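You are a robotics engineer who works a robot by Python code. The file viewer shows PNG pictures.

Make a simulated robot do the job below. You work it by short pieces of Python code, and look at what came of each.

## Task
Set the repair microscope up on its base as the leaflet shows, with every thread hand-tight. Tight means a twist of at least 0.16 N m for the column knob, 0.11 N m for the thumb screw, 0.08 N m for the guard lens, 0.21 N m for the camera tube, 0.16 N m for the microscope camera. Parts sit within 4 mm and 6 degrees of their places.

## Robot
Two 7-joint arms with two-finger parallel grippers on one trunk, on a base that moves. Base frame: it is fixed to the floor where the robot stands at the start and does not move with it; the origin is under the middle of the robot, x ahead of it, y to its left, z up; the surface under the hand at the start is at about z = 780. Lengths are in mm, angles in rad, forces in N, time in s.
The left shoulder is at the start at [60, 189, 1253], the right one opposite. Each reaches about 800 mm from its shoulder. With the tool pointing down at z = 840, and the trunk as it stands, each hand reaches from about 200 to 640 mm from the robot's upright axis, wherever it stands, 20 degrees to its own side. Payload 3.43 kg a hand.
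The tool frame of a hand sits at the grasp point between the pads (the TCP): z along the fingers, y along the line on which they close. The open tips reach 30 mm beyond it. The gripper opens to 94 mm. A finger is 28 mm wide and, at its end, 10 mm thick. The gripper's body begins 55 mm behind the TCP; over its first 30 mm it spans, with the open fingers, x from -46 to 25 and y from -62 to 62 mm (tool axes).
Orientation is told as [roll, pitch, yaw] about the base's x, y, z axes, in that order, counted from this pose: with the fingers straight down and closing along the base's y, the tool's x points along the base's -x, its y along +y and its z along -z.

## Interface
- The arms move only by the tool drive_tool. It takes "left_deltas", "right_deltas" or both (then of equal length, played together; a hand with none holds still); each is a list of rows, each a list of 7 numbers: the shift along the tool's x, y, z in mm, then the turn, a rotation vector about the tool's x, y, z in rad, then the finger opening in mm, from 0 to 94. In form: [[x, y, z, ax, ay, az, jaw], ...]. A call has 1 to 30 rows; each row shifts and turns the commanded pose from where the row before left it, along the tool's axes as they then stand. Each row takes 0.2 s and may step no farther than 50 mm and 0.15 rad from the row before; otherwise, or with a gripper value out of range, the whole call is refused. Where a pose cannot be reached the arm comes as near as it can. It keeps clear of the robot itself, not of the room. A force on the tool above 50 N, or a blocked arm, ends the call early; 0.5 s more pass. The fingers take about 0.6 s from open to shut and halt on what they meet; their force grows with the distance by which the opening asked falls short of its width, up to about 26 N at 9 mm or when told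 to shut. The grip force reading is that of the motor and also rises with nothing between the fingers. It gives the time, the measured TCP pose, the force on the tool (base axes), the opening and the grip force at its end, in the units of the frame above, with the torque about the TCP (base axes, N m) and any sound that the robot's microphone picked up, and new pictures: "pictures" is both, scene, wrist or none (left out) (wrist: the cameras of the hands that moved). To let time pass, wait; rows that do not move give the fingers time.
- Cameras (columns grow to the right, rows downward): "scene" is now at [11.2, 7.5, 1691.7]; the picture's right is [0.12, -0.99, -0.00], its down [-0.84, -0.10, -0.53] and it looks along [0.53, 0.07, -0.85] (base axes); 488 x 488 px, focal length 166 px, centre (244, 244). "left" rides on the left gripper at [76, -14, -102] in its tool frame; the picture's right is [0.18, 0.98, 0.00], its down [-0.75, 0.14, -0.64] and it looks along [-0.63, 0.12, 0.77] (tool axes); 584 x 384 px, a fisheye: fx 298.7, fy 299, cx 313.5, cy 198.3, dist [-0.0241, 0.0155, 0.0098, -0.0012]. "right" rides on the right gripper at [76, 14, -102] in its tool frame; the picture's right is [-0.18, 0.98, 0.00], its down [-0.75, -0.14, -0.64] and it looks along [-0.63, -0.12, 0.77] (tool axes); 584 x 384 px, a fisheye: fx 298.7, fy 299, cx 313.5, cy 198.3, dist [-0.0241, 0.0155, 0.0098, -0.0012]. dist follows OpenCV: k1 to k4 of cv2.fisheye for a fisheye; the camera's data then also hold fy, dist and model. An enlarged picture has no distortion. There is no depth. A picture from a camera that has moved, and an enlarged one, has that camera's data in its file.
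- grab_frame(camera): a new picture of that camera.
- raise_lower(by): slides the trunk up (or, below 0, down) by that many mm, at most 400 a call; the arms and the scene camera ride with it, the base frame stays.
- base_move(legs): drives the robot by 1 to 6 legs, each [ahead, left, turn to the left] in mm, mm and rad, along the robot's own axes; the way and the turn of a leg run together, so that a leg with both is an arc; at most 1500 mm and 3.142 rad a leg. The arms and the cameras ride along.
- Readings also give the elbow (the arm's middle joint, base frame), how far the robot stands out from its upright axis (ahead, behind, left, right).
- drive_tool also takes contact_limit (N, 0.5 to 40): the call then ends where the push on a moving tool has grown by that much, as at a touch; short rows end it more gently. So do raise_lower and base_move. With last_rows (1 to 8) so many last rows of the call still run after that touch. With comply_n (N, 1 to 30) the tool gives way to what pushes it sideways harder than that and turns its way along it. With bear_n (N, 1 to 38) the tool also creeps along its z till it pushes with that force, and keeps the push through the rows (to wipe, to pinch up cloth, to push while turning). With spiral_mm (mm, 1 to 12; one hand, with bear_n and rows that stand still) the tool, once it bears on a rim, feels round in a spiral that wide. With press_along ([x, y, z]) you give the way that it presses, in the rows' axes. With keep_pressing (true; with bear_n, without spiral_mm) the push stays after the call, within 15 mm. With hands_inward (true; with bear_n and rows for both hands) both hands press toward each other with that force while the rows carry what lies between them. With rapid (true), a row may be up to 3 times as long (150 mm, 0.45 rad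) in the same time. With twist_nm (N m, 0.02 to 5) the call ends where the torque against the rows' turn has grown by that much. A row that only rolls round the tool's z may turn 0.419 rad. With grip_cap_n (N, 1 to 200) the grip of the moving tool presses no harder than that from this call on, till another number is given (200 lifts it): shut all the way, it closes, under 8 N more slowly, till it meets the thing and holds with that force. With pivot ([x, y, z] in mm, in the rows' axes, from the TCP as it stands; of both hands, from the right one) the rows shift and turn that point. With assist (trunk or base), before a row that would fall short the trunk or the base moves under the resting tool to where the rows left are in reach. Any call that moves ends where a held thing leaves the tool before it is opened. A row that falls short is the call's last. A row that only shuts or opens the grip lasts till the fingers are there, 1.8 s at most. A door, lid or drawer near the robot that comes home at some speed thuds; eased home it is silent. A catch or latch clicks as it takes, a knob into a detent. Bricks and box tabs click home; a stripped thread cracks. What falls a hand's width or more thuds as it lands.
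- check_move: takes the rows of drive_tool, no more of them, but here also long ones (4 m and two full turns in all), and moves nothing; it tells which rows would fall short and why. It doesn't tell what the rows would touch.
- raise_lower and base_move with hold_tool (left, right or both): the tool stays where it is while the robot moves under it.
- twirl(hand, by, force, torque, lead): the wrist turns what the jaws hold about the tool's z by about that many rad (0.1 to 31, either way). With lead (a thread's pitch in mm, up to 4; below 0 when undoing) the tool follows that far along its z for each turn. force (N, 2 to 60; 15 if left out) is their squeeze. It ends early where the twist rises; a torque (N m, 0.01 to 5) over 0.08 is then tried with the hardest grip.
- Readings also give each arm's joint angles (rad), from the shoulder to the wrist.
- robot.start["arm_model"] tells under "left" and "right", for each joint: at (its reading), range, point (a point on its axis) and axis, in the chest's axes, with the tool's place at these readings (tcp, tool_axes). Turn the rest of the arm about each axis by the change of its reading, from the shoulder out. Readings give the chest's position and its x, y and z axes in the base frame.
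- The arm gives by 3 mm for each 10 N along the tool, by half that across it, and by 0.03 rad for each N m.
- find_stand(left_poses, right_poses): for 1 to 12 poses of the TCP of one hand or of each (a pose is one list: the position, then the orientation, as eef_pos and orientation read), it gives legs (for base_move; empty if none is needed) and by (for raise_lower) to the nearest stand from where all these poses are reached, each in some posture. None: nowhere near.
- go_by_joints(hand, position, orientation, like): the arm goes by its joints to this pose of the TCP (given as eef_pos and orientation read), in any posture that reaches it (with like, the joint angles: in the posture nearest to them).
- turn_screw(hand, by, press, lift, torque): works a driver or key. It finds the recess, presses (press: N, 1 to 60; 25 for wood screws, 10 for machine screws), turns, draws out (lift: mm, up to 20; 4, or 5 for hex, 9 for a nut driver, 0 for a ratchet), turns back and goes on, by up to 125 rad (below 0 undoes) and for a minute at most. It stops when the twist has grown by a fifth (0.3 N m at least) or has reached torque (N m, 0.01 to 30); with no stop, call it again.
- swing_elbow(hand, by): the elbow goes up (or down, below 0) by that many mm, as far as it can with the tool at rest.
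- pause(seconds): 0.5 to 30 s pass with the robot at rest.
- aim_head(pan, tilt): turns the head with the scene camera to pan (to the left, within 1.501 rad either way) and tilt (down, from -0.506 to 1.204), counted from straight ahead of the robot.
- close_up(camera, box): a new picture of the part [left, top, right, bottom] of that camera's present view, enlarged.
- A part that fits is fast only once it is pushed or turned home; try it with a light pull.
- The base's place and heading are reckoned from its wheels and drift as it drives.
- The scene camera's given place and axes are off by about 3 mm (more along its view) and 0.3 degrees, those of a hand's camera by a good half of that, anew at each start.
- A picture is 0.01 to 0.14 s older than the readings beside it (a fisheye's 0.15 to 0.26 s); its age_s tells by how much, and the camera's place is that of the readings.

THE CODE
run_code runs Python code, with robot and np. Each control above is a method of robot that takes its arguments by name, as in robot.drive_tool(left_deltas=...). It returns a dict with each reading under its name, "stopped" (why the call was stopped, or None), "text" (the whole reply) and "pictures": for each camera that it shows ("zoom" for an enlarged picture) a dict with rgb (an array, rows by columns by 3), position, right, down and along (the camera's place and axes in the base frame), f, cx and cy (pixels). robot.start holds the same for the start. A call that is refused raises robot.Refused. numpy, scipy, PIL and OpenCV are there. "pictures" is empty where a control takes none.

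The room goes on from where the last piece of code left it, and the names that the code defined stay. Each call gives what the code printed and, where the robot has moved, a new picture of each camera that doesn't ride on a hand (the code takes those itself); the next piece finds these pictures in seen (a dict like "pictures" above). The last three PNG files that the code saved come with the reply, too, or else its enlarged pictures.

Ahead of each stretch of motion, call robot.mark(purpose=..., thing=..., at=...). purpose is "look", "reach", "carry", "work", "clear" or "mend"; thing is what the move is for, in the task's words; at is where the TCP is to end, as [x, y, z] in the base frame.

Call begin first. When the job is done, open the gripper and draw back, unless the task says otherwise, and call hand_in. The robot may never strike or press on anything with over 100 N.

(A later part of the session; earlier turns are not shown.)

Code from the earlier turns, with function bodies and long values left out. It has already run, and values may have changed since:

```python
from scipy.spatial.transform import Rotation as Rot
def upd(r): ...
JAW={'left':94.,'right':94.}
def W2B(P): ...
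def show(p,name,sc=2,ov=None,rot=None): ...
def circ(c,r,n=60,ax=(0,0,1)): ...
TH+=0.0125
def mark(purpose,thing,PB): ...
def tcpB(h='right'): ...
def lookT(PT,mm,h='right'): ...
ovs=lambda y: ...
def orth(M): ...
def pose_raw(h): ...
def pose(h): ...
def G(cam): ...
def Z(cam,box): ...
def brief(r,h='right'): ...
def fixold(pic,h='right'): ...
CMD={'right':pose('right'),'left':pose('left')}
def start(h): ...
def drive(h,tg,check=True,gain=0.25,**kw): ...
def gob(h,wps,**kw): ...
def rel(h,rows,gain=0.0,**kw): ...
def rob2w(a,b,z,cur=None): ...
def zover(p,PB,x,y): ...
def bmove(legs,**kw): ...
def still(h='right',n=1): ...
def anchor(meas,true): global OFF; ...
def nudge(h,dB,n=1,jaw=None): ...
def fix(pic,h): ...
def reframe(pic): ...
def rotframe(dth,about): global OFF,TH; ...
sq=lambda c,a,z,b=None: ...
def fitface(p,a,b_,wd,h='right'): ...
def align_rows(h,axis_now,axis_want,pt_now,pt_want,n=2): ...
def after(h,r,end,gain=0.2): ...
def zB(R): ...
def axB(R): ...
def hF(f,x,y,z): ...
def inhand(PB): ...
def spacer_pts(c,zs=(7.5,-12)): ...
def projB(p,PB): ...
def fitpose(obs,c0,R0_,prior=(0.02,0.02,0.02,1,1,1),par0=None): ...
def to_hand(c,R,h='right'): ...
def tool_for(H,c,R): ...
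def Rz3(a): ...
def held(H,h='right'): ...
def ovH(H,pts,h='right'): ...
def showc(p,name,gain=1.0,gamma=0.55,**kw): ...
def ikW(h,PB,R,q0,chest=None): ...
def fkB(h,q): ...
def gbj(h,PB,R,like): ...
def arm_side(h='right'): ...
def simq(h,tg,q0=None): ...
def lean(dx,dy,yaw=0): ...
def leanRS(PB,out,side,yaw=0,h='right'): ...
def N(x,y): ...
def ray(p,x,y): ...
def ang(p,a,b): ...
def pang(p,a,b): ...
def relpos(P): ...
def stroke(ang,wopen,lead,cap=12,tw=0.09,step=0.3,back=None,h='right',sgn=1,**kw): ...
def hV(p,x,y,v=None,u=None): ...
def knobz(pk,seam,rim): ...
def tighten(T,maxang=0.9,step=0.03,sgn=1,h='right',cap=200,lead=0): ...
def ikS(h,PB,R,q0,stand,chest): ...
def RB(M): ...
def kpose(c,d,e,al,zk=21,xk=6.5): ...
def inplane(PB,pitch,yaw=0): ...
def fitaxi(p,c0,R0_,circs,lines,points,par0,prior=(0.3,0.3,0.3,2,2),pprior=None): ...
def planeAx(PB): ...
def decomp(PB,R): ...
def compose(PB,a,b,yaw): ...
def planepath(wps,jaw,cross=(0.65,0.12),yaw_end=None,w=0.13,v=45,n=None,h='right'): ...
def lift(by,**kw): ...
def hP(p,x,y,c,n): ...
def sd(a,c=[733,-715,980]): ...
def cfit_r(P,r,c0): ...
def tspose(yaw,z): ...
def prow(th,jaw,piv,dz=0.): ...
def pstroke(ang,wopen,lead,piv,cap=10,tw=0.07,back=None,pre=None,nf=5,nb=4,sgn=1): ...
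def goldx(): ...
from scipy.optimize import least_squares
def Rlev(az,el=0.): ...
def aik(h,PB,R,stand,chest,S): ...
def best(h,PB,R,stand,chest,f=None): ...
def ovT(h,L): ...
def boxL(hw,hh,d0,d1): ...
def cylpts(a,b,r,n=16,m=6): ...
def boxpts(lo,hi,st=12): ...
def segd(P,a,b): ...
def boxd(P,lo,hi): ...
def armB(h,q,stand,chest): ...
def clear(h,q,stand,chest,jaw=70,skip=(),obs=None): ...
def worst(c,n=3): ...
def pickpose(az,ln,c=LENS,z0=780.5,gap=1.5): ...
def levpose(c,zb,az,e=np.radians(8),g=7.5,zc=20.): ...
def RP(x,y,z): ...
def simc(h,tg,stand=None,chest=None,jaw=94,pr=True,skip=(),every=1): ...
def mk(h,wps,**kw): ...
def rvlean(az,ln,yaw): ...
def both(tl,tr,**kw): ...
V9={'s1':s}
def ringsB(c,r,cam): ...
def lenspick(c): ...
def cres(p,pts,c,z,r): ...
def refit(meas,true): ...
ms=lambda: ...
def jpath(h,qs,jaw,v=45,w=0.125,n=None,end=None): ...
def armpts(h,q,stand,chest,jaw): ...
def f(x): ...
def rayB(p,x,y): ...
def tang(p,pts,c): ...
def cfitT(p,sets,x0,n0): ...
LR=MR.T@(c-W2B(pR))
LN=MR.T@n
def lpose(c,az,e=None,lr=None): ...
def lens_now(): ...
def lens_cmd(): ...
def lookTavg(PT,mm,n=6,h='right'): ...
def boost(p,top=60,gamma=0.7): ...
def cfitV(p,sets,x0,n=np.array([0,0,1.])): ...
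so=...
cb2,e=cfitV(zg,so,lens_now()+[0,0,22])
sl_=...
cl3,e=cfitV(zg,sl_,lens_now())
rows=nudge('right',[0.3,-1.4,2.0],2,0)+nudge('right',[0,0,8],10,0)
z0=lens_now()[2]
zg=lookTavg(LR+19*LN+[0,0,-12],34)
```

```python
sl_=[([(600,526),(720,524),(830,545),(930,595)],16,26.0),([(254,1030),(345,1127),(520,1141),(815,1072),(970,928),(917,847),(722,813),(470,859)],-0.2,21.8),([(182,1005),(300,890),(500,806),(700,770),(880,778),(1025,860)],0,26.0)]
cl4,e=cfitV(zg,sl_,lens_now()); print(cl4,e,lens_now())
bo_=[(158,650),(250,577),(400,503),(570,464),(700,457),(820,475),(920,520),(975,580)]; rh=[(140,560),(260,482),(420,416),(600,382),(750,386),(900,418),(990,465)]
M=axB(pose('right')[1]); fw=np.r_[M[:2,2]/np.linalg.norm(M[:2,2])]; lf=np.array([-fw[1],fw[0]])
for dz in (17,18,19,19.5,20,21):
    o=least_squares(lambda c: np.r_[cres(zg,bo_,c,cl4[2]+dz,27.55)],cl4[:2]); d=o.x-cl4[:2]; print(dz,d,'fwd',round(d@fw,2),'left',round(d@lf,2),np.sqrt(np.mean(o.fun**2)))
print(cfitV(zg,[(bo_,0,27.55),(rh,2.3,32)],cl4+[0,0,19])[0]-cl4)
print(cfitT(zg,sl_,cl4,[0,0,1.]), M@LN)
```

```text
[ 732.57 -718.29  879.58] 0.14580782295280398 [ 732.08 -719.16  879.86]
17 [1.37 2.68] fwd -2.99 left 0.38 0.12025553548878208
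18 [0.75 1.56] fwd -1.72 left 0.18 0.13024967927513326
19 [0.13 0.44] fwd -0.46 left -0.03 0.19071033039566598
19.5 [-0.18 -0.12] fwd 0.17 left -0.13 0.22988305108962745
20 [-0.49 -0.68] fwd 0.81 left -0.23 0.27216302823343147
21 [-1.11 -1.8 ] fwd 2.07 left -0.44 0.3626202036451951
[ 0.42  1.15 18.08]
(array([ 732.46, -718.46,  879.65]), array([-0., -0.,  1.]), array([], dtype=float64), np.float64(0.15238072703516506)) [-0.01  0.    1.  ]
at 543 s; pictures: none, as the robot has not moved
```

```python
def wrench(r,piv=None):
    p,R=pose('right'); M=axB(R); Rz=Rot.from_euler('z',-TH).as_matrix(); F=Rz@np.array(r['right_contact_force']); T=Rz@np.array(r['right_ft_torque']); a=M@(LR if piv is None else piv)/1000
    return F,T-np.cross(a,F)
def azel():
    M=axB(pose('right')[1]); return np.degrees(np.arctan2(M[1,2],M[0,2])),np.degrees(np.arcsin(-M[2,2])),np.degrees(np.arcsin(M[2,1]))
def swrows(ang,n,jaw,lead=0.,ln=None):
    ln=LN if ln is None else ln
    return [[float(x) for x in np.r_[ln*lead*ang/n/6.283,ln*ang/n,jaw]]]*n
PIV=[float(x) for x in LR+8*LN]
def rep(r):
    F,T=wrench(r); print('t',r['t'],'lens',lens_now(),'az/el/roll',np.round(azel(),1),'F',np.round(F,1),'T',np.round(T,3),'w',r['right_width'],'q',np.array(r['right_joint angles']),r['stopped'],[ (k,r[k]) for k in r if k in('heard',) ])
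r=upd(robot.drive_tool(right_deltas=[[0,0,0,0,0,0,0]]*2+swrows(np.radians(38),9,0),pivot=PIV,bear_n=3.5,press_along=[float(x) for x in LN],twist_nm=0.2)); CMD['right']=pose('right'); rep(r); print(r['text'][-600:])
zg=lookTavg(LR+19*LN+[0,0,-12],34,3); show(boost(zg,50),'a.png')
```

```text
t 546.0 lens [ 732.02 -718.67  881.05] az/el/roll [-72.    8.7   0. ] F [ 2.  -1.3 -3.6] T [ 0.09  0.1  -0.01] w 50.7 q [ 0.81  1.49  0.94  0.9   0.44 -1.59  0.08] None []
884]
right_contact_force: [2.3, -0.5, -3.6]
right_ft_torque: [0.11, 0.18, 0.02]
right_width: 50.7
right_gripper_force: 18.0
right_joint angles: [0.812, 1.489, 0.939, 0.899, 0.438, -1.587, 0.079]
right_elbow: [801.4, -264.0, 1183.3]
right joints allow a turn about the tool's z of: [2.967, -3.142]
trunk travel left (down, up): [-887.0, 103.0]
robot x, y, heading: [466.3, -7.7, 0.37]
stands out: [320.0, 252.0, 487.0, 584.0]
chest position: [467.7, -8.2, 1314.3]
chest axes: [[0.9329, 0.3602, -0.0012], [-0.3602, 0.9329, 0.0012], [0.0015, -0.0007, 1.0]]
head pan, tilt: [0.122, 1.007]
stops so far: 1
at 546 s; pictures: scene, a.png
```

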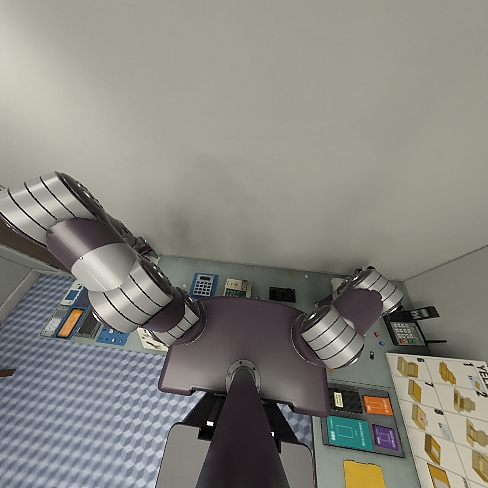

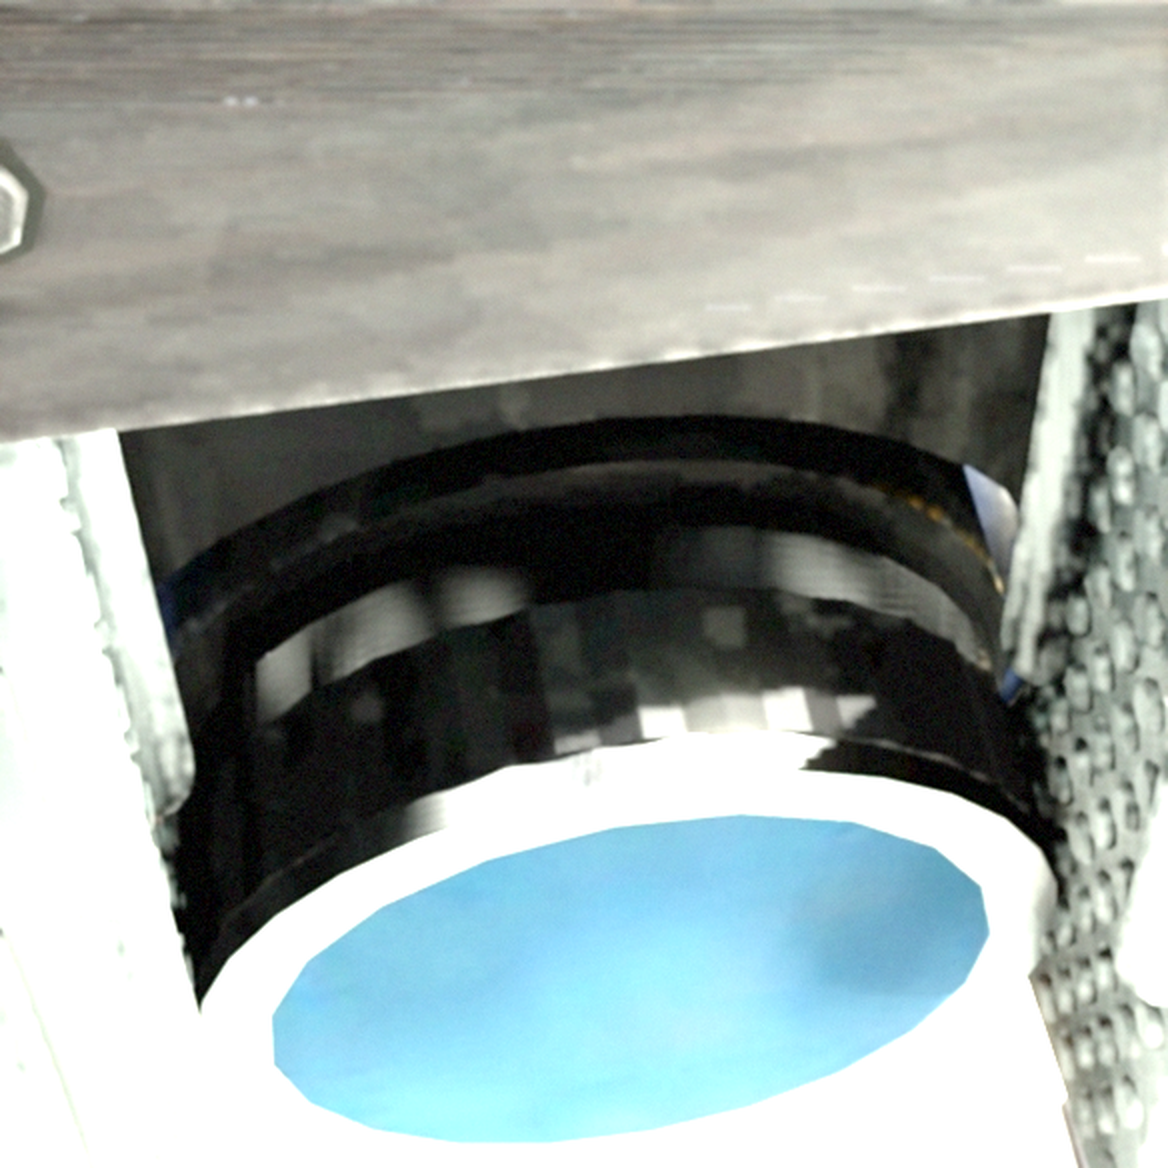

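```python
r=upd(robot.drive_tool(right_deltas=swrows(np.radians(38),8,0,lead=1),pivot=PIV,bear_n=3.5,press_along=[float(x) for x in LN],twist_nm=0.2)); CMD['right']=pose('right'); rep(r)
zg=lookTavg(LR+19*LN+[0,0,-12],34,3); show(boost(zg,50),'a.png'); V9['s1']=zg
r=upd(robot.drive_tool(right_deltas=[list(-0.5*LN)+[0,0,0,0]]*3+[[0]*7]*2,contact_limit=9)); CMD['right']=pose('right'); rep(r); print(r.get('right_mean force'))
zg=lookTavg(LR+19*LN+[0,0,-12],34,3); show(boost(zg,50),'b.png')
```

```text
t 548.2 lens [ 732.22 -718.15  882.02] az/el/roll [-33.9   8.5  -0.1] F [ 2.1  0.4 -3.4] T [-0.03  0.18  0.01] w 50.7 q [ 1.43  1.51  0.87  0.85 -0.83 -1.49 -0.07] None []
t 549.3 lens [ 733.6  -719.58  881.72] az/el/roll [-33.8   8.4  -0. ] F [ 1.5 -0.3 -0.5] T [-0.05  0.09  0.03] w 50.7 q [ 1.43  1.52  0.87  0.85 -0.83 -1.49 -0.07] None []
[1.33, 1.5, -1.06]
at 549 s; pictures: scene, a.png, b.png
```

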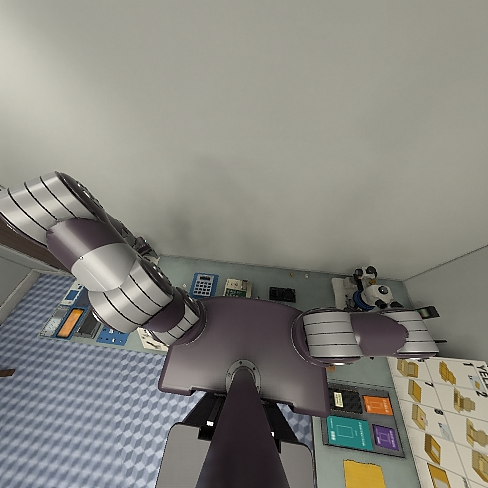

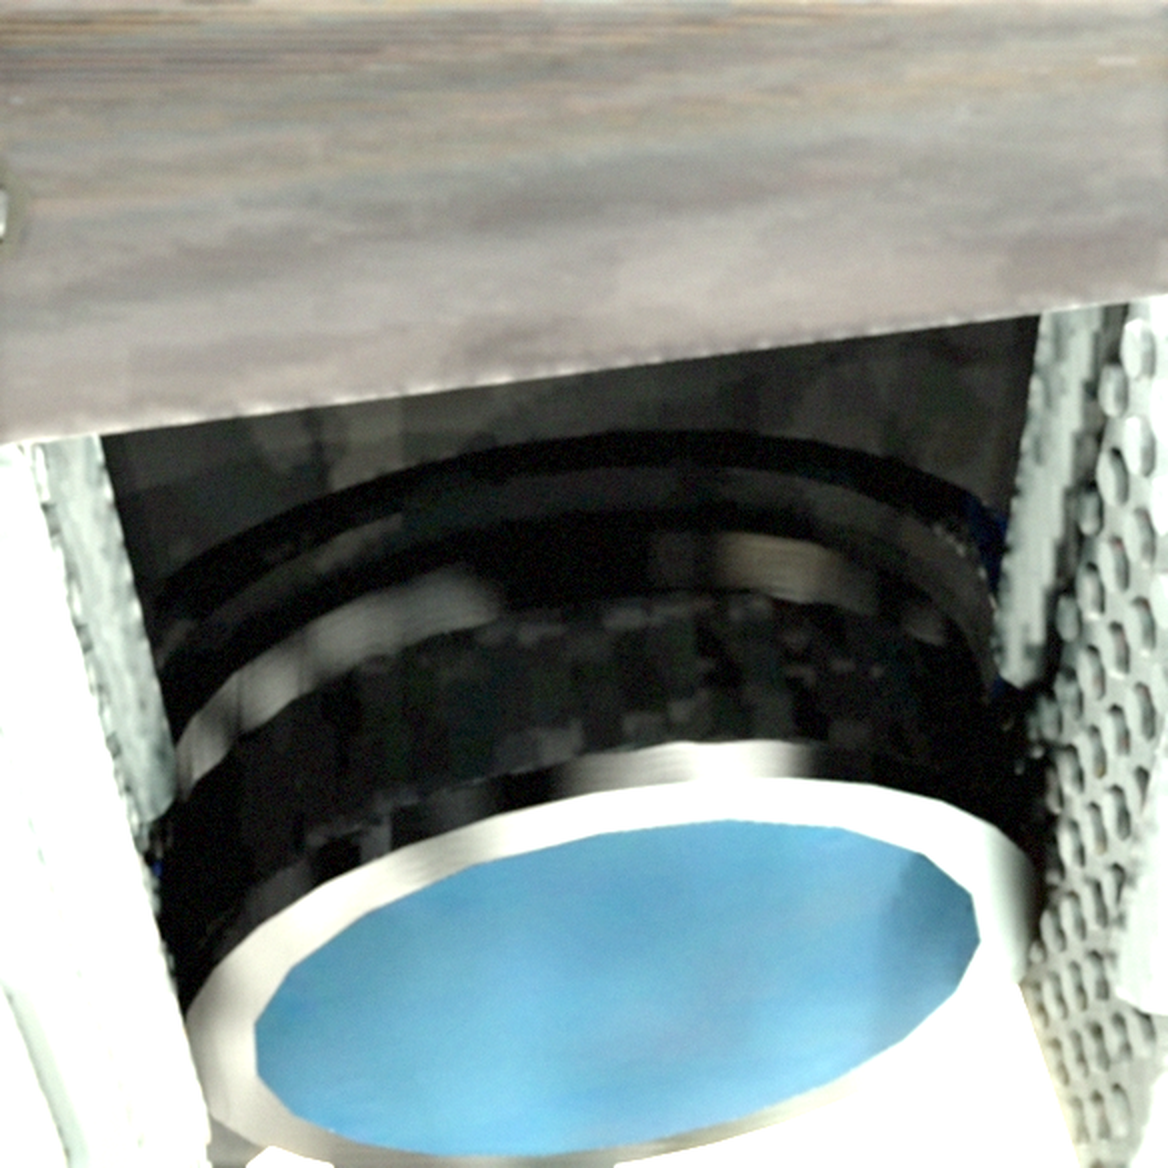

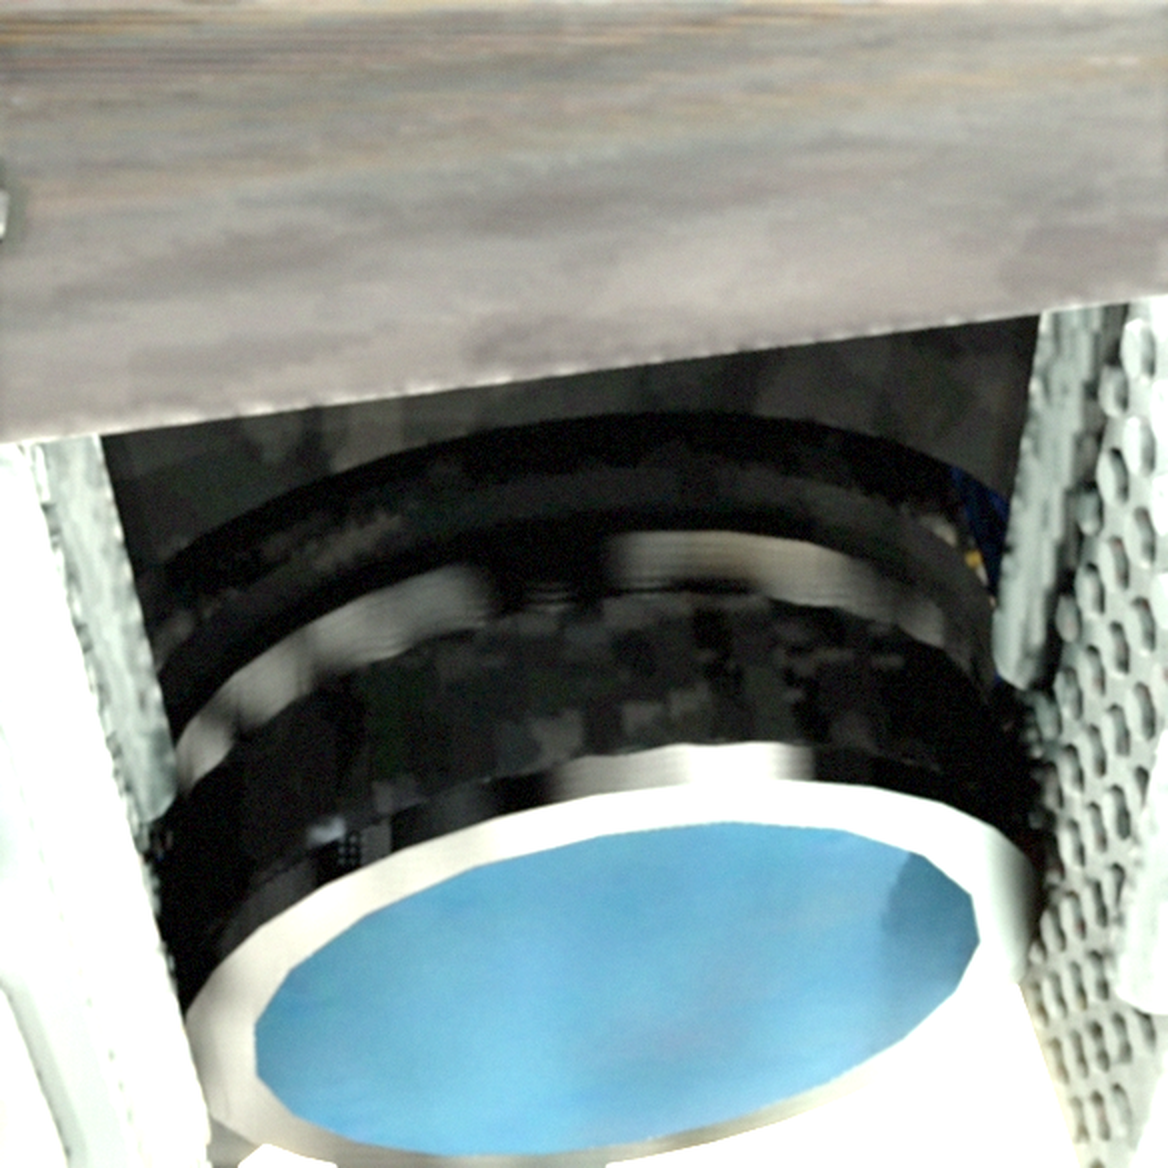

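```python
r=upd(robot.drive_tool(right_deltas=[list(-0.5*LN)+[0,0,0,0]]*6+[[0]*7]*2,contact_limit=4)); CMD['right']=pose('right'); rep(r); print(r.get('right_mean force'))
zg=lookTavg(LR+19*LN+[0,0,-12],34,3); show(boost(zg,50),'b.png')
```

```text
t 551.1 lens [ 733.91 -718.85  880.48] az/el/roll [-33.7   8.    0.1] F [ 4.3  0.8 -0.5] T [-0.04 -0.05 -0.04] w 50.7 q [ 1.43  1.53  0.86  0.84 -0.84 -1.49 -0.06] None []
[4.66, 2.65, -0.37]
at 551 s; pictures: scene, b.png
```

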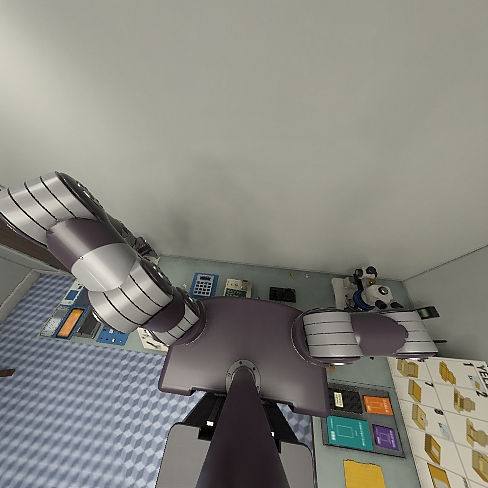

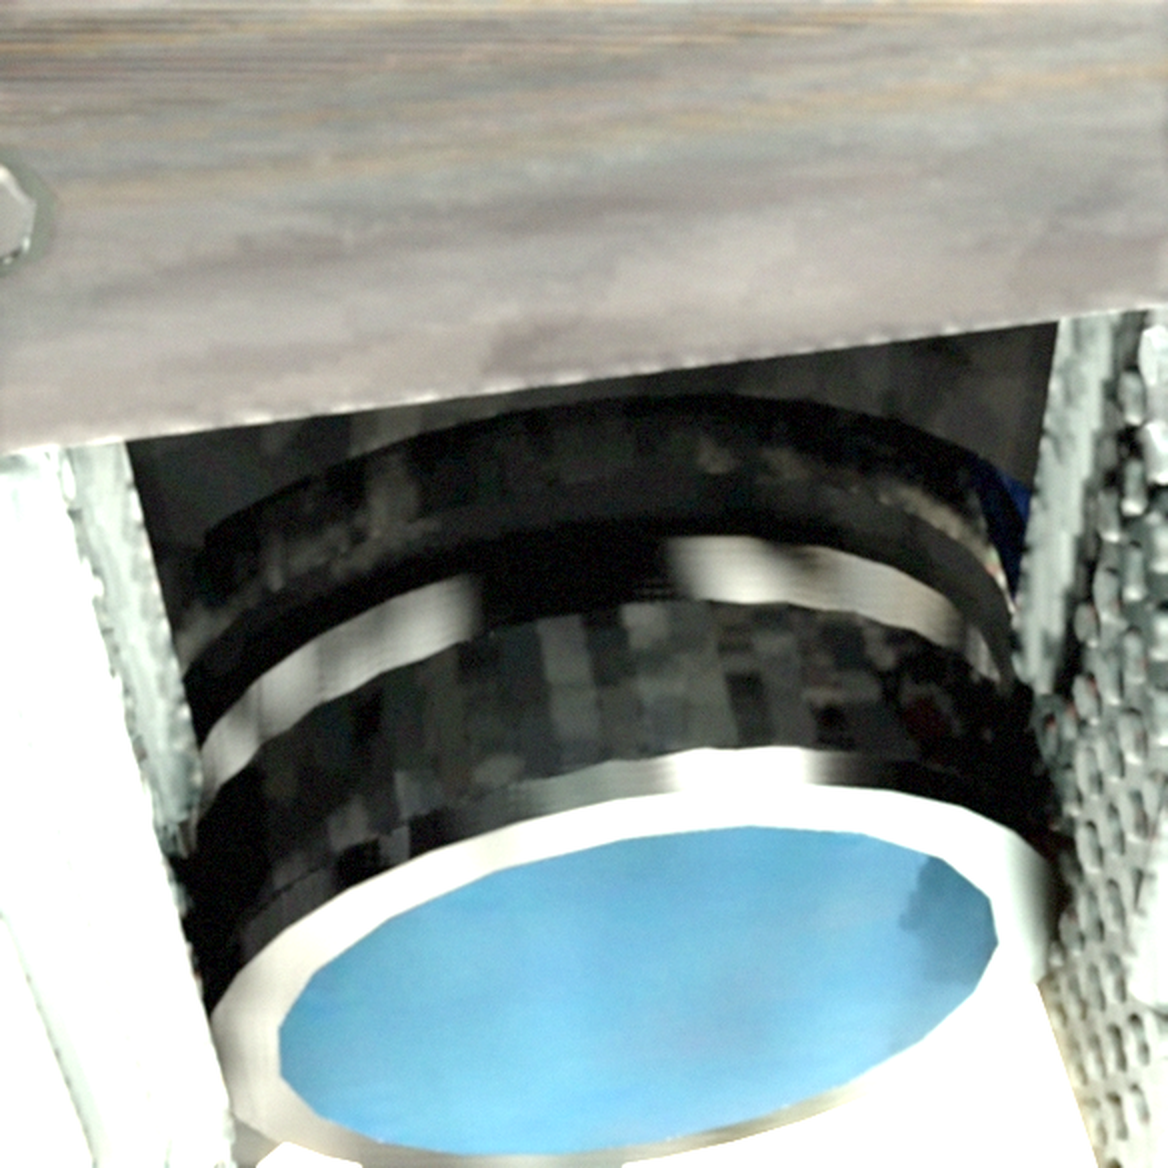

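```python
r=upd(robot.drive_tool(right_deltas=nudge('right',[1.8,0.3,0],2,0)+[[0]*7]*2)); CMD['right']=pose('right'); rep(r); print(r.get('right_mean force'))
r=upd(robot.drive_tool(right_deltas=[list(-0.5*LN)+[0,0,0,0]]*6+[[0]*7]*2,contact_limit=4)); CMD['right']=pose('right'); rep(r); print(r.get('right_mean force'))
zg=lookTavg(LR+19*LN+[0,0,-12],34,3); show(boost(zg,50),'b.png')
```

```text
t 552.0 lens [ 733.84 -718.06  880.58] az/el/roll [-33.7   8.    0.3] F [ 2.6  0.9 -0.6] T [ 0.01 -0.15 -0.02] w 50.7 q [ 1.43  1.53  0.86  0.83 -0.83 -1.49 -0.06] None []
[1.94, 1.68, 0.33]
t 553.4 lens [ 733.81 -719.05  880.27] az/el/roll [-33.8   7.9   0.3] F [-0.6 -1.6 -0.2] T [ 0.    0.01 -0.03] w 50.7 q [ 1.42  1.54  0.86  0.83 -0.83 -1.49 -0.06] stopped in row 4 (right hand): the force on the tool changed by as much as was asked; the commanded pose now lies on the row's line, as far along as the tool got []
None
at 553 s; pictures: scene, b.png
```

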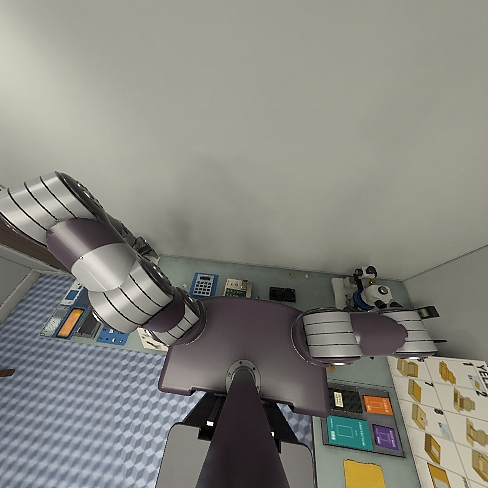

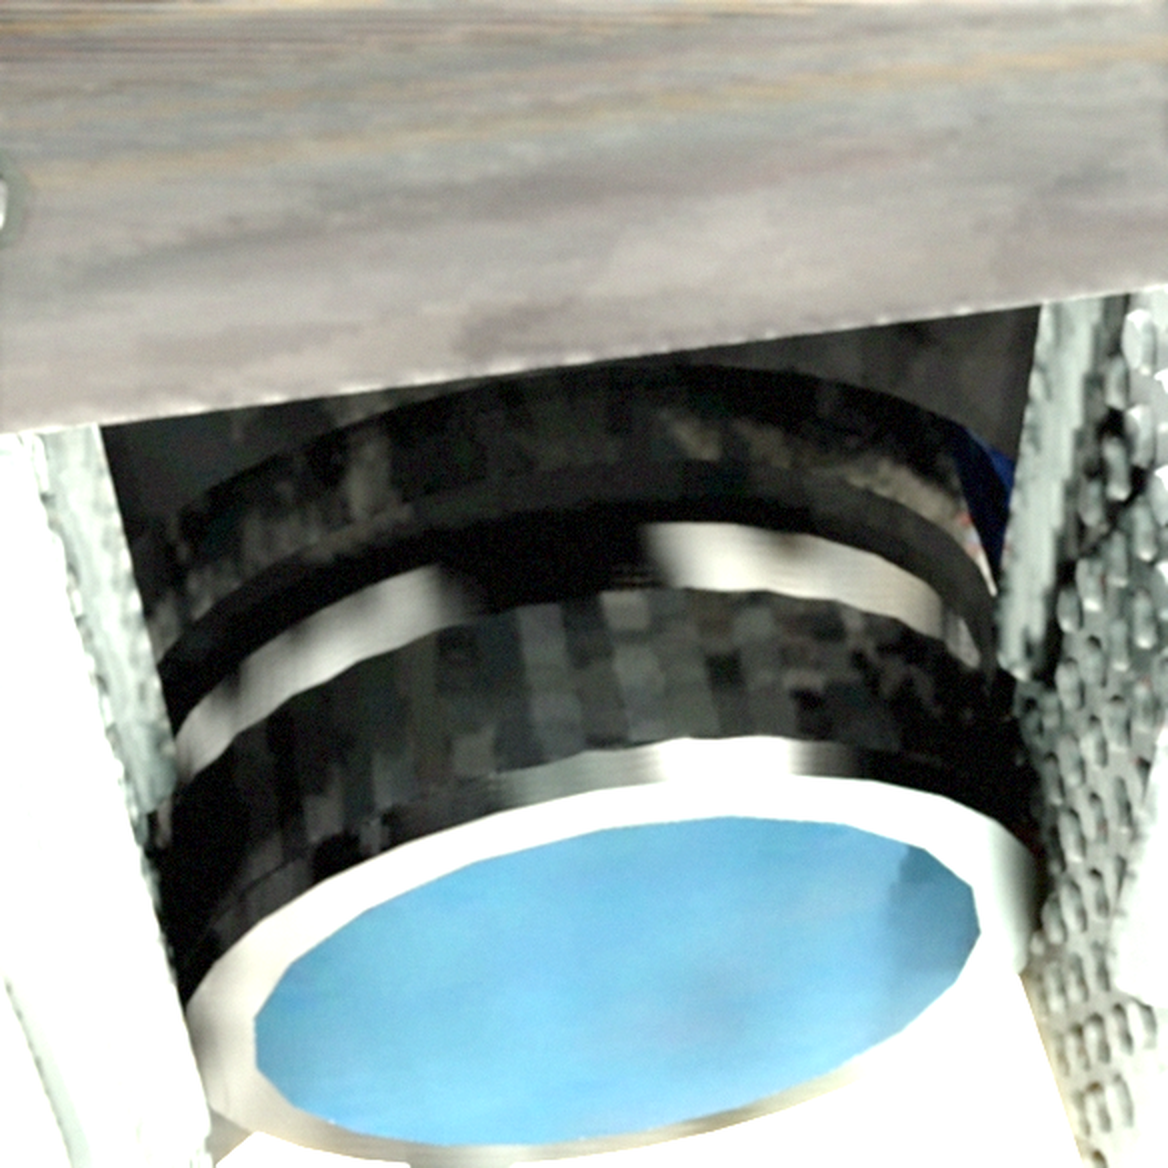

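```python
r=upd(robot.drive_tool(right_deltas=[list(-0.5*LN)+[0,0,0,0]]*3+[[0]*7]*3)); CMD['right']=pose('right'); rep(r); print(r.get('right_mean force'))
zg=lookTavg(LR+19*LN+[0,0,-12],34,3); show(boost(zg,50),'b.png')
```

```text
t 554.6 lens [ 733.87 -718.84  879.97] az/el/roll [-33.8   7.9   0.2] F [ 2.1 -0.8  5.8] T [ 0.15 -0.14 -0.  ] w 50.7 q [ 1.43  1.54  0.85  0.83 -0.83 -1.49 -0.06] None []
[1.93, 0.05, 4.86]
at 555 s; pictures: scene, b.png
```

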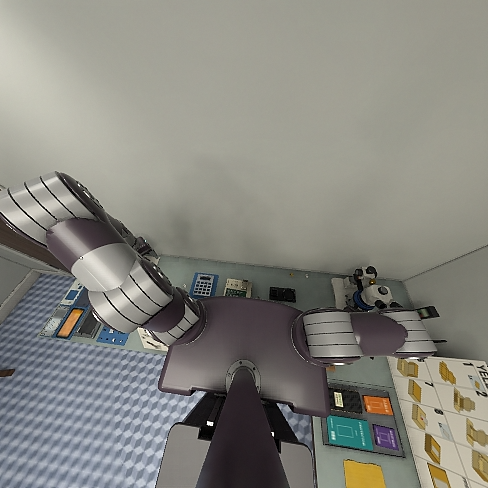

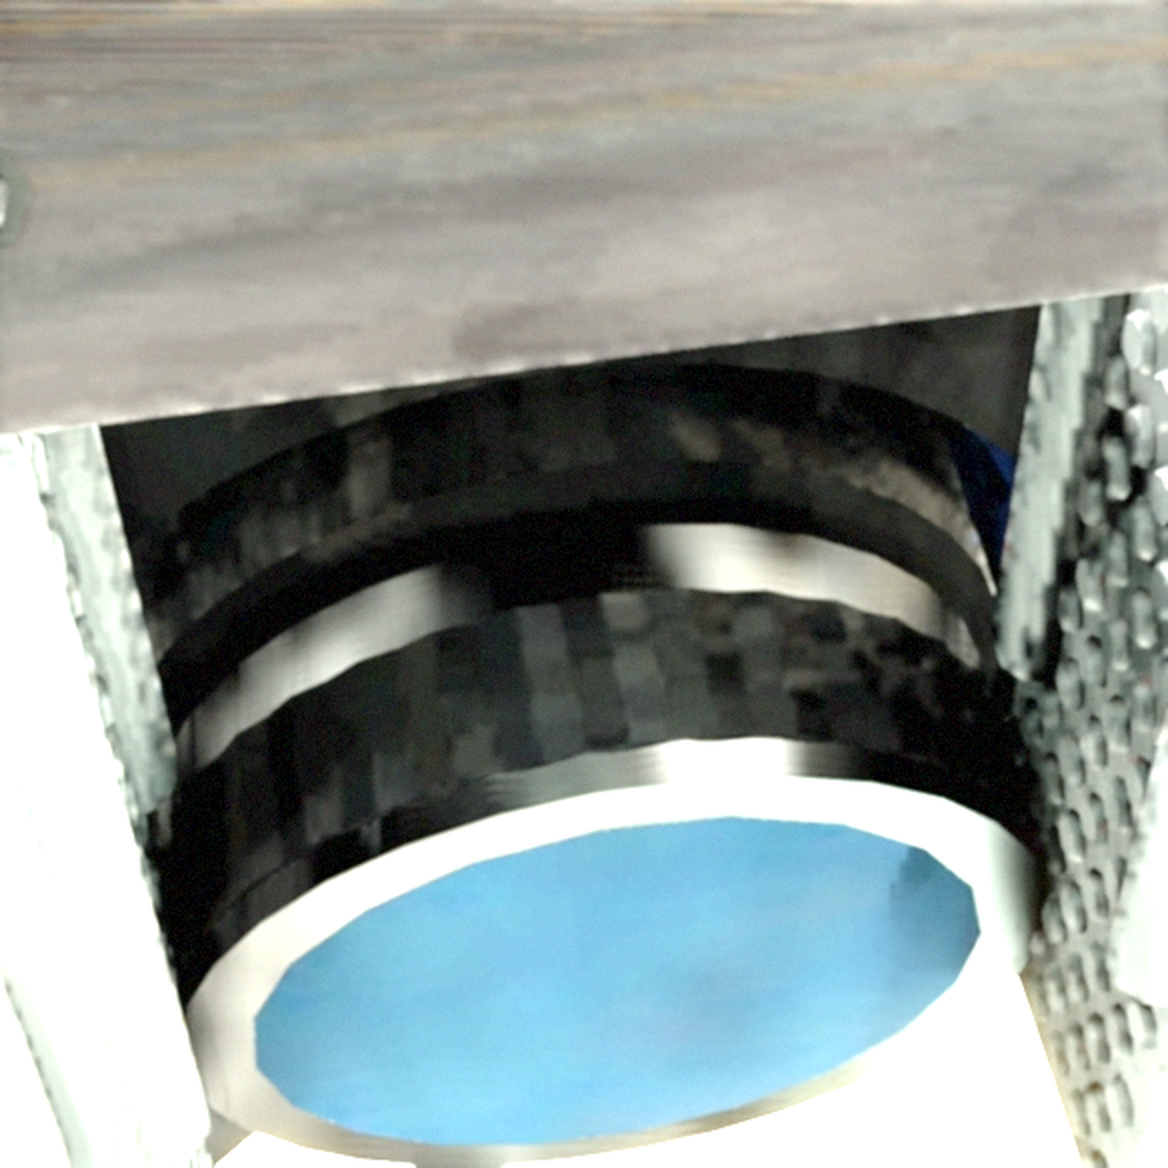

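```python
AZ=[-33.8]; TURN=[76.]
def lstroke(pre=None,cap=4,tw=0.1,a0=-110,a1=-34):
    back=np.radians(AZ[0]-a0); nb=int(np.ceil(back/0.148))
    first=[0,0,0,0,0,0,62] if pre is None else [float(x) for x in pre]+[0,0,0,62]
    r=upd(robot.drive_tool(right_deltas=[first]+swrows(-back,nb,62)+[[0,0,0,0,0,0,0]],pivot=PIV,grip_cap_n=cap)); CMD['right']=pose('right'); rep(r)
    if r['stopped']: return r
    fw=np.radians(a1-a0); n=int(np.ceil(fw/0.148))
    r=upd(robot.drive_tool(right_deltas=swrows(fw,n,0),pivot=PIV,twist_nm=tw,grip_cap_n=cap)); CMD['right']=pose('right'); rep(r)
    AZ[0]=a1 if not r['stopped'] else azel()[0]; TURN[0]+=AZ[0]-a0; JAW['right']=0
    return r
upd(robot.drive_tool(right_deltas=[list(1.3*LN)+[0,0,0,0]]))
r=lstroke(); print(r['right_gripper_force'])
zg=lookTavg(LR+19*LN+[0,0,-12],34,3); show(boost(zg,50),'b.png')
```

```text
t 558.9 lens [ 732.81 -717.62  879.47] az/el/roll [-110.4    8.4   -0.1] F [-2.4  0.7  0.2] T [-0.01 -0.05  0.04] w 51.3 q [ 0.5   1.69  0.59  0.67  1.46 -1.4  -0.2 ] None []
t 561.1 lens [ 733.9  -717.41  879.22] az/el/roll [-34.    8.1   0.2] F [ 0.6 -0.7  0.5] T [ 0.02 -0.03 -0.01] w 51.2 q [ 1.42  1.54  0.86  0.83 -0.82 -1.49 -0.07] None []
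3.4
at 561 s; pictures: scene, b.png
```

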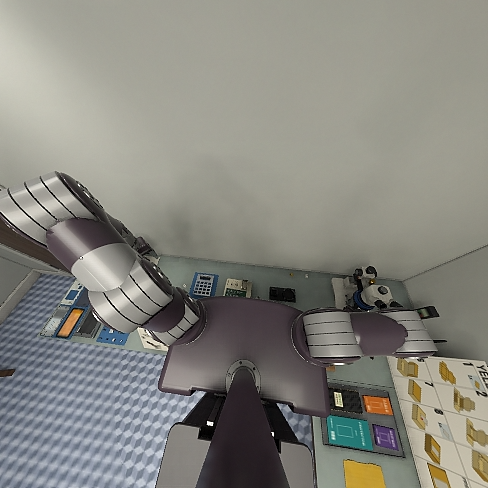

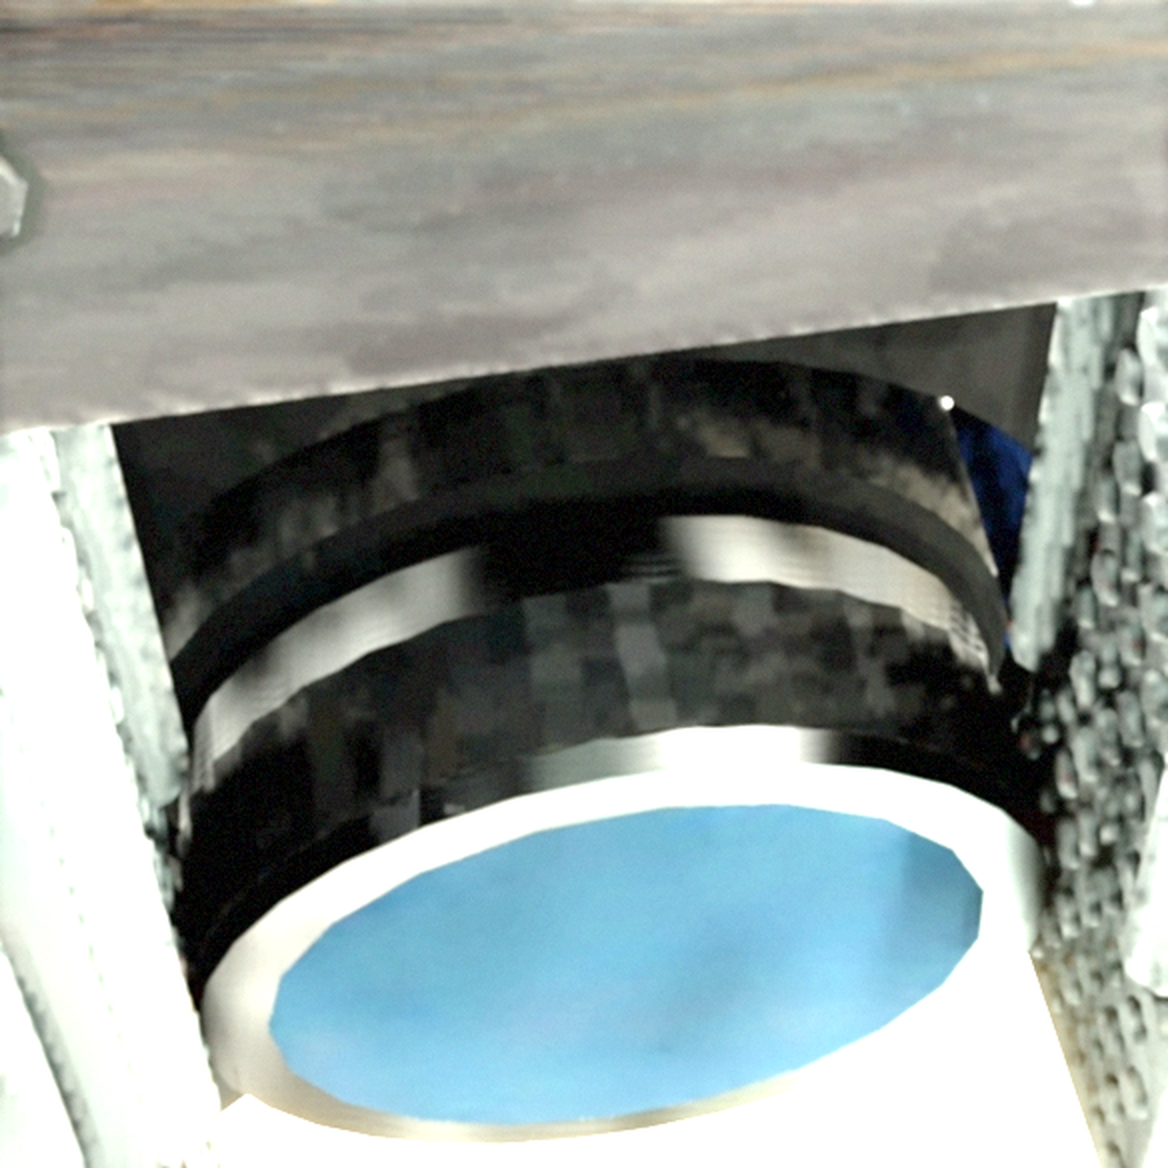

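```python
for k in range(5):
    r=lstroke()
    if r['stopped']: break
print(TURN)
zg=lookTavg(LR+19*LN+[0,0,-12],34,3); show(boost(zg,50),'b.png')
```

```text
t 564.6 lens [ 733.09 -716.37  879.46] az/el/roll [-110.2    8.6    0. ] F [-0.9  0.4 -0.1] T [-0.03  0.04  0.02] w 51.5 q [ 0.5   1.68  0.6   0.67  1.46 -1.4  -0.19] None []
t 567.1 lens [ 732.56 -718.58  879.82] az/el/roll [-34.2   8.2   0.2] F [1.3 0.5 0.4] T [-0.01  0.11 -0.03] w 50.7 q [ 1.43  1.53  0.87  0.84 -0.83 -1.49 -0.06] None []
t 571.3 lens [ 732.99 -717.78  879.23] az/el/roll [-110.5    8.5   -0.1] F [-2.4  0.3  0.2] T [-0.03 -0.03  0.03] w 51.4 q [ 0.5   1.68  0.59  0.67  1.46 -1.4  -0.2 ] None []
t 573.6 lens [ 732.98 -718.33  878.99] az/el/roll [-34.    8.3   0.1] F [-1.6  0.6  0. ] T [-0.04  0.01  0.02] w 51.4 q [ 1.43  1.53  0.86  0.84 -0.83 -1.49 -0.07] None []
t 577.1 lens [ 733.39 -715.97  881.25] az/el/roll [-110.2    8.3    0.2] F [-1.1 -0.   0.4] T [ 0.03 -0.06  0.  ] w 51.6 q [ 0.49  1.68  0.6   0.67  1.46 -1.4  -0.19] None []
t 579.8 lens [ 734.45 -717.82  879.44] az/el/roll [-34.1   8.1  -0. ] F [-0.9  0.4  0.3] T [-0.    0.02  0.01] w 50.9 q [ 1.42  1.54  0.86  0.83 -0.82 -1.49 -0.07] None []
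t 583.5 lens [ 733.6  -717.43  879.12] az/el/roll [-110.1    8.5   -0.2] F [-2.1 -0.7  0.4] T [ 0.02 -0.05  0.01] w 51.5 q [ 0.5   1.68  0.6   0.67  1.46 -1.4  -0.2 ] None []
t 585.7 lens [ 733.37 -718.81  879.38] az/el/roll [-33.9   8.2   0. ] F [0.7 1.1 1.1] T [-0.01 -0.   -0.02] w 51.7 q [ 1.43  1.53  0.86  0.83 -0.83 -1.49 -0.07] None []
t 589.2 lens [ 733.46 -717.6   879.88] az/el/roll [-110.4    8.6    0. ] F [-1.3  1.3 -0.3] T [-0.02 -0.06  0.01] w 51.7 q [ 0.49  1.68  0.6   0.67  1.46 -1.4  -0.2 ] None []
t 591.5 lens [ 733.64 -718.39  880.03] az/el/roll [-33.9   8.1   0.1] F [-0.9 -1.7  0.8] T [ 0.04  0.01 -0.01] w 50.7 q [ 1.42  1.53  0.86  0.83 -0.83 -1.49 -0.07] None []
[532.0]
at 591 s; pictures: scene, b.png
```

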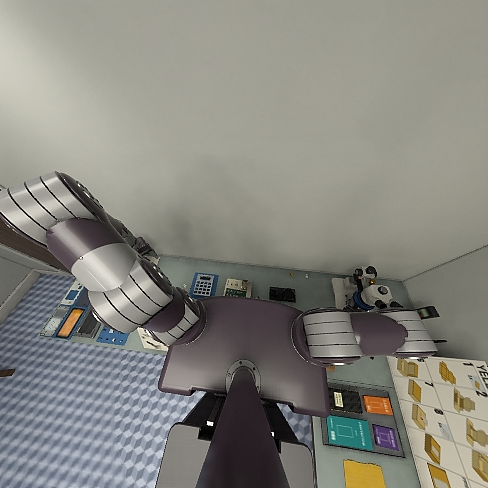

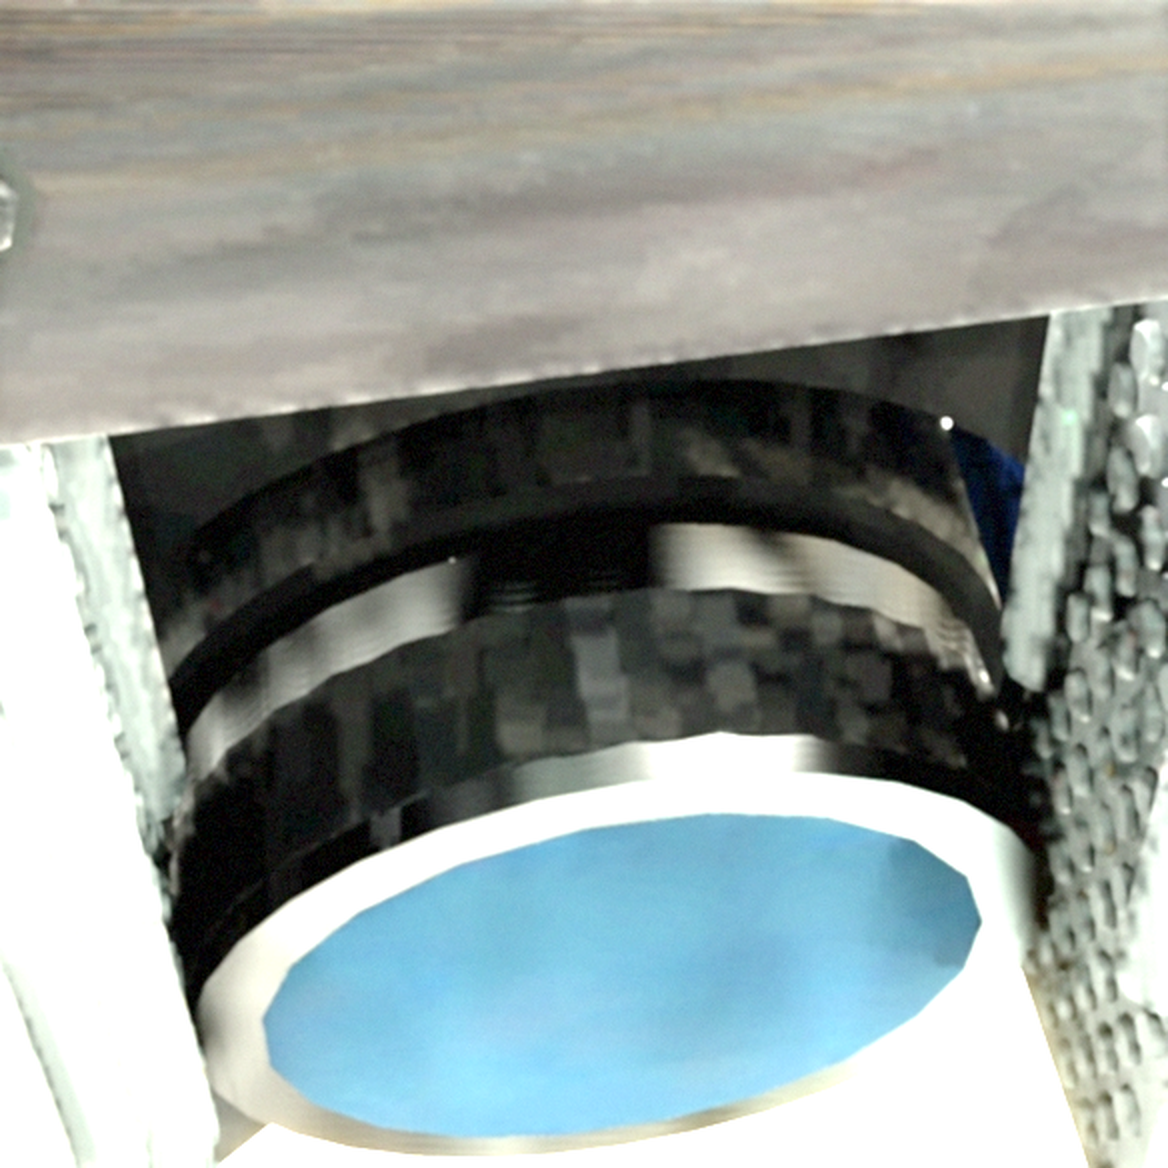

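```python
for k in range(8):
    r=lstroke(pre=0.5*LN if k in (0,2,4) else None)
    if r['stopped']: break
print(TURN)
zg=lookTavg(LR+19*LN+[0,0,-12],34,3); show(boost(zg,50),'b.png')
```

```text
t 595.2 lens [ 733.25 -717.92  878.95] az/el/roll [-110.1    8.5   -0.1] F [-3.1  0.8  0.2] T [ 0.03 -0.04  0.02] w 51.6 q [ 0.5   1.68  0.6   0.67  1.46 -1.4  -0.19] None []
t 597.5 lens [ 733.66 -717.56  880.55] az/el/roll [-33.9   7.9  -0. ] F [-2.7 -0.3  0.8] T [-0.   -0.01  0.07] w 51.6 q [ 1.42  1.54  0.86  0.83 -0.83 -1.49 -0.07] None []
t 601.2 lens [ 733.79 -717.54  880.09] az/el/roll [-110.6    8.5   -0.2] F [-2.4 -0.2 -0.2] T [-0.  0.  0.] w 51.3 q [ 0.49  1.68  0.59  0.67  1.47 -1.4  -0.2 ] None []
t 603.5 lens [ 732.91 -718.75  879.62] az/el/roll [-34.1   8.1   0.2] F [-0.7  0.3  0. ] T [-0.01  0.04  0.03] w 51.0 q [ 1.43  1.53  0.87  0.84 -0.83 -1.49 -0.07] None []
t 607.0 lens [ 732.94 -718.31  879.78] az/el/roll [-110.     8.3    0.2] F [-0.8  0.4  0. ] T [ 0.01 -0.05 -0.02] w 51.7 q [ 0.5   1.68  0.6   0.67  1.45 -1.4  -0.19] None []
t 609.9 lens [ 733.47 -717.6   880.21] az/el/roll [-34.1   8.    0.1] F [-2.9 -2.1  0. ] T [ 0.05 -0.02 -0.  ] w 51.4 q [ 1.42  1.53  0.87  0.84 -0.82 -1.49 -0.07] None []
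t 613.8 lens [ 733.47 -717.1   880.48] az/el/roll [-110.4    8.4   -0.1] F [-1.8 -0.  -0.1] T [ 0.   -0.07 -0.01] w 51.5 q [ 0.5   1.67  0.6   0.67  1.46 -1.4  -0.2 ] None []
t 616.1 lens [ 734.07 -717.64  881.04] az/el/roll [-34.2   7.9  -0. ] F [-0.7 -1.7  1.8] T [-0.   -0.03  0.01] w 51.4 q [ 1.42  1.53  0.87  0.84 -0.82 -1.5  -0.07] None []
t 619.8 lens [ 732.9  -716.86  882.3 ] az/el/roll [-110.5    8.4   -0.1] F [-2.8  0.2 -0.4] T [-0.   -0.04  0.02] w 51.4 q [ 0.49  1.67  0.6   0.68  1.47 -1.4  -0.2 ] None []
t 622.2 lens [ 734.21 -717.92  881.59] az/el/roll [-34.1   8.2  -0.2] F [-0.6 -1.4  0.4] T [0.02 0.02 0.02] w 51.4 q [ 1.42  1.52  0.87  0.84 -0.82 -1.49 -0.07] None []
t 626.0 lens [ 734.01 -716.74  880.82] az/el/roll [-110.5    8.5   -0.1] F [-3.1  0.8 -0.1] T [ 0.04 -0.05  0.02] w 51.5 q [ 0.49  1.67  0.6   0.68  1.47 -1.4  -0.2 ] None []
t 628.8 lens [ 734.1  -717.49  881.29] az/el/roll [-34.3   8.4  -0.1] F [ 0.5 -2.2 -0.4] T [ 0.07 -0.01 -0.01] w 50.6 q [ 1.42  1.51  0.87  0.85 -0.81 -1.49 -0.07] None []
t 633.1 lens [ 733.45 -715.67  881.5 ] az/el/roll [-110.2    8.3    0.2] F [-2.3  1.   0.2] T [ 0.02 -0.05 -0.  ] w 51.6 q [ 0.49  1.67  0.61  0.68  1.46 -1.4  -0.19] None []
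t 635.5 lens [ 733.28 -717.7   882.53] az/el/roll [-34.1   8.3  -0.1] F [-1.  -1.3 -1.4] T [-0.01 -0.02  0.04] w 51.5 q [ 1.42  1.52  0.87  0.84 -0.82 -1.49 -0.07] None []
t 639.8 lens [ 734.14 -715.85  882.09] az/el/roll [-110.     8.6    0.1] F [-3.3  0.6  0.7] T [-0.   -0.05  0.01] w 50.9 q [ 0.49  1.66  0.61  0.68  1.46 -1.4  -0.19] None []
t 642.2 lens [ 733.04 -717.6   881.4 ] az/el/roll [-34.5   7.9  -0.2] F [-1.7 -0.4  0.9] T [-0.02  0.03  0.02] w 51.0 q [ 1.42  1.53  0.87  0.84 -0.81 -1.5  -0.07] None []
[1140.0]
at 642 s; pictures: scene, b.png
```

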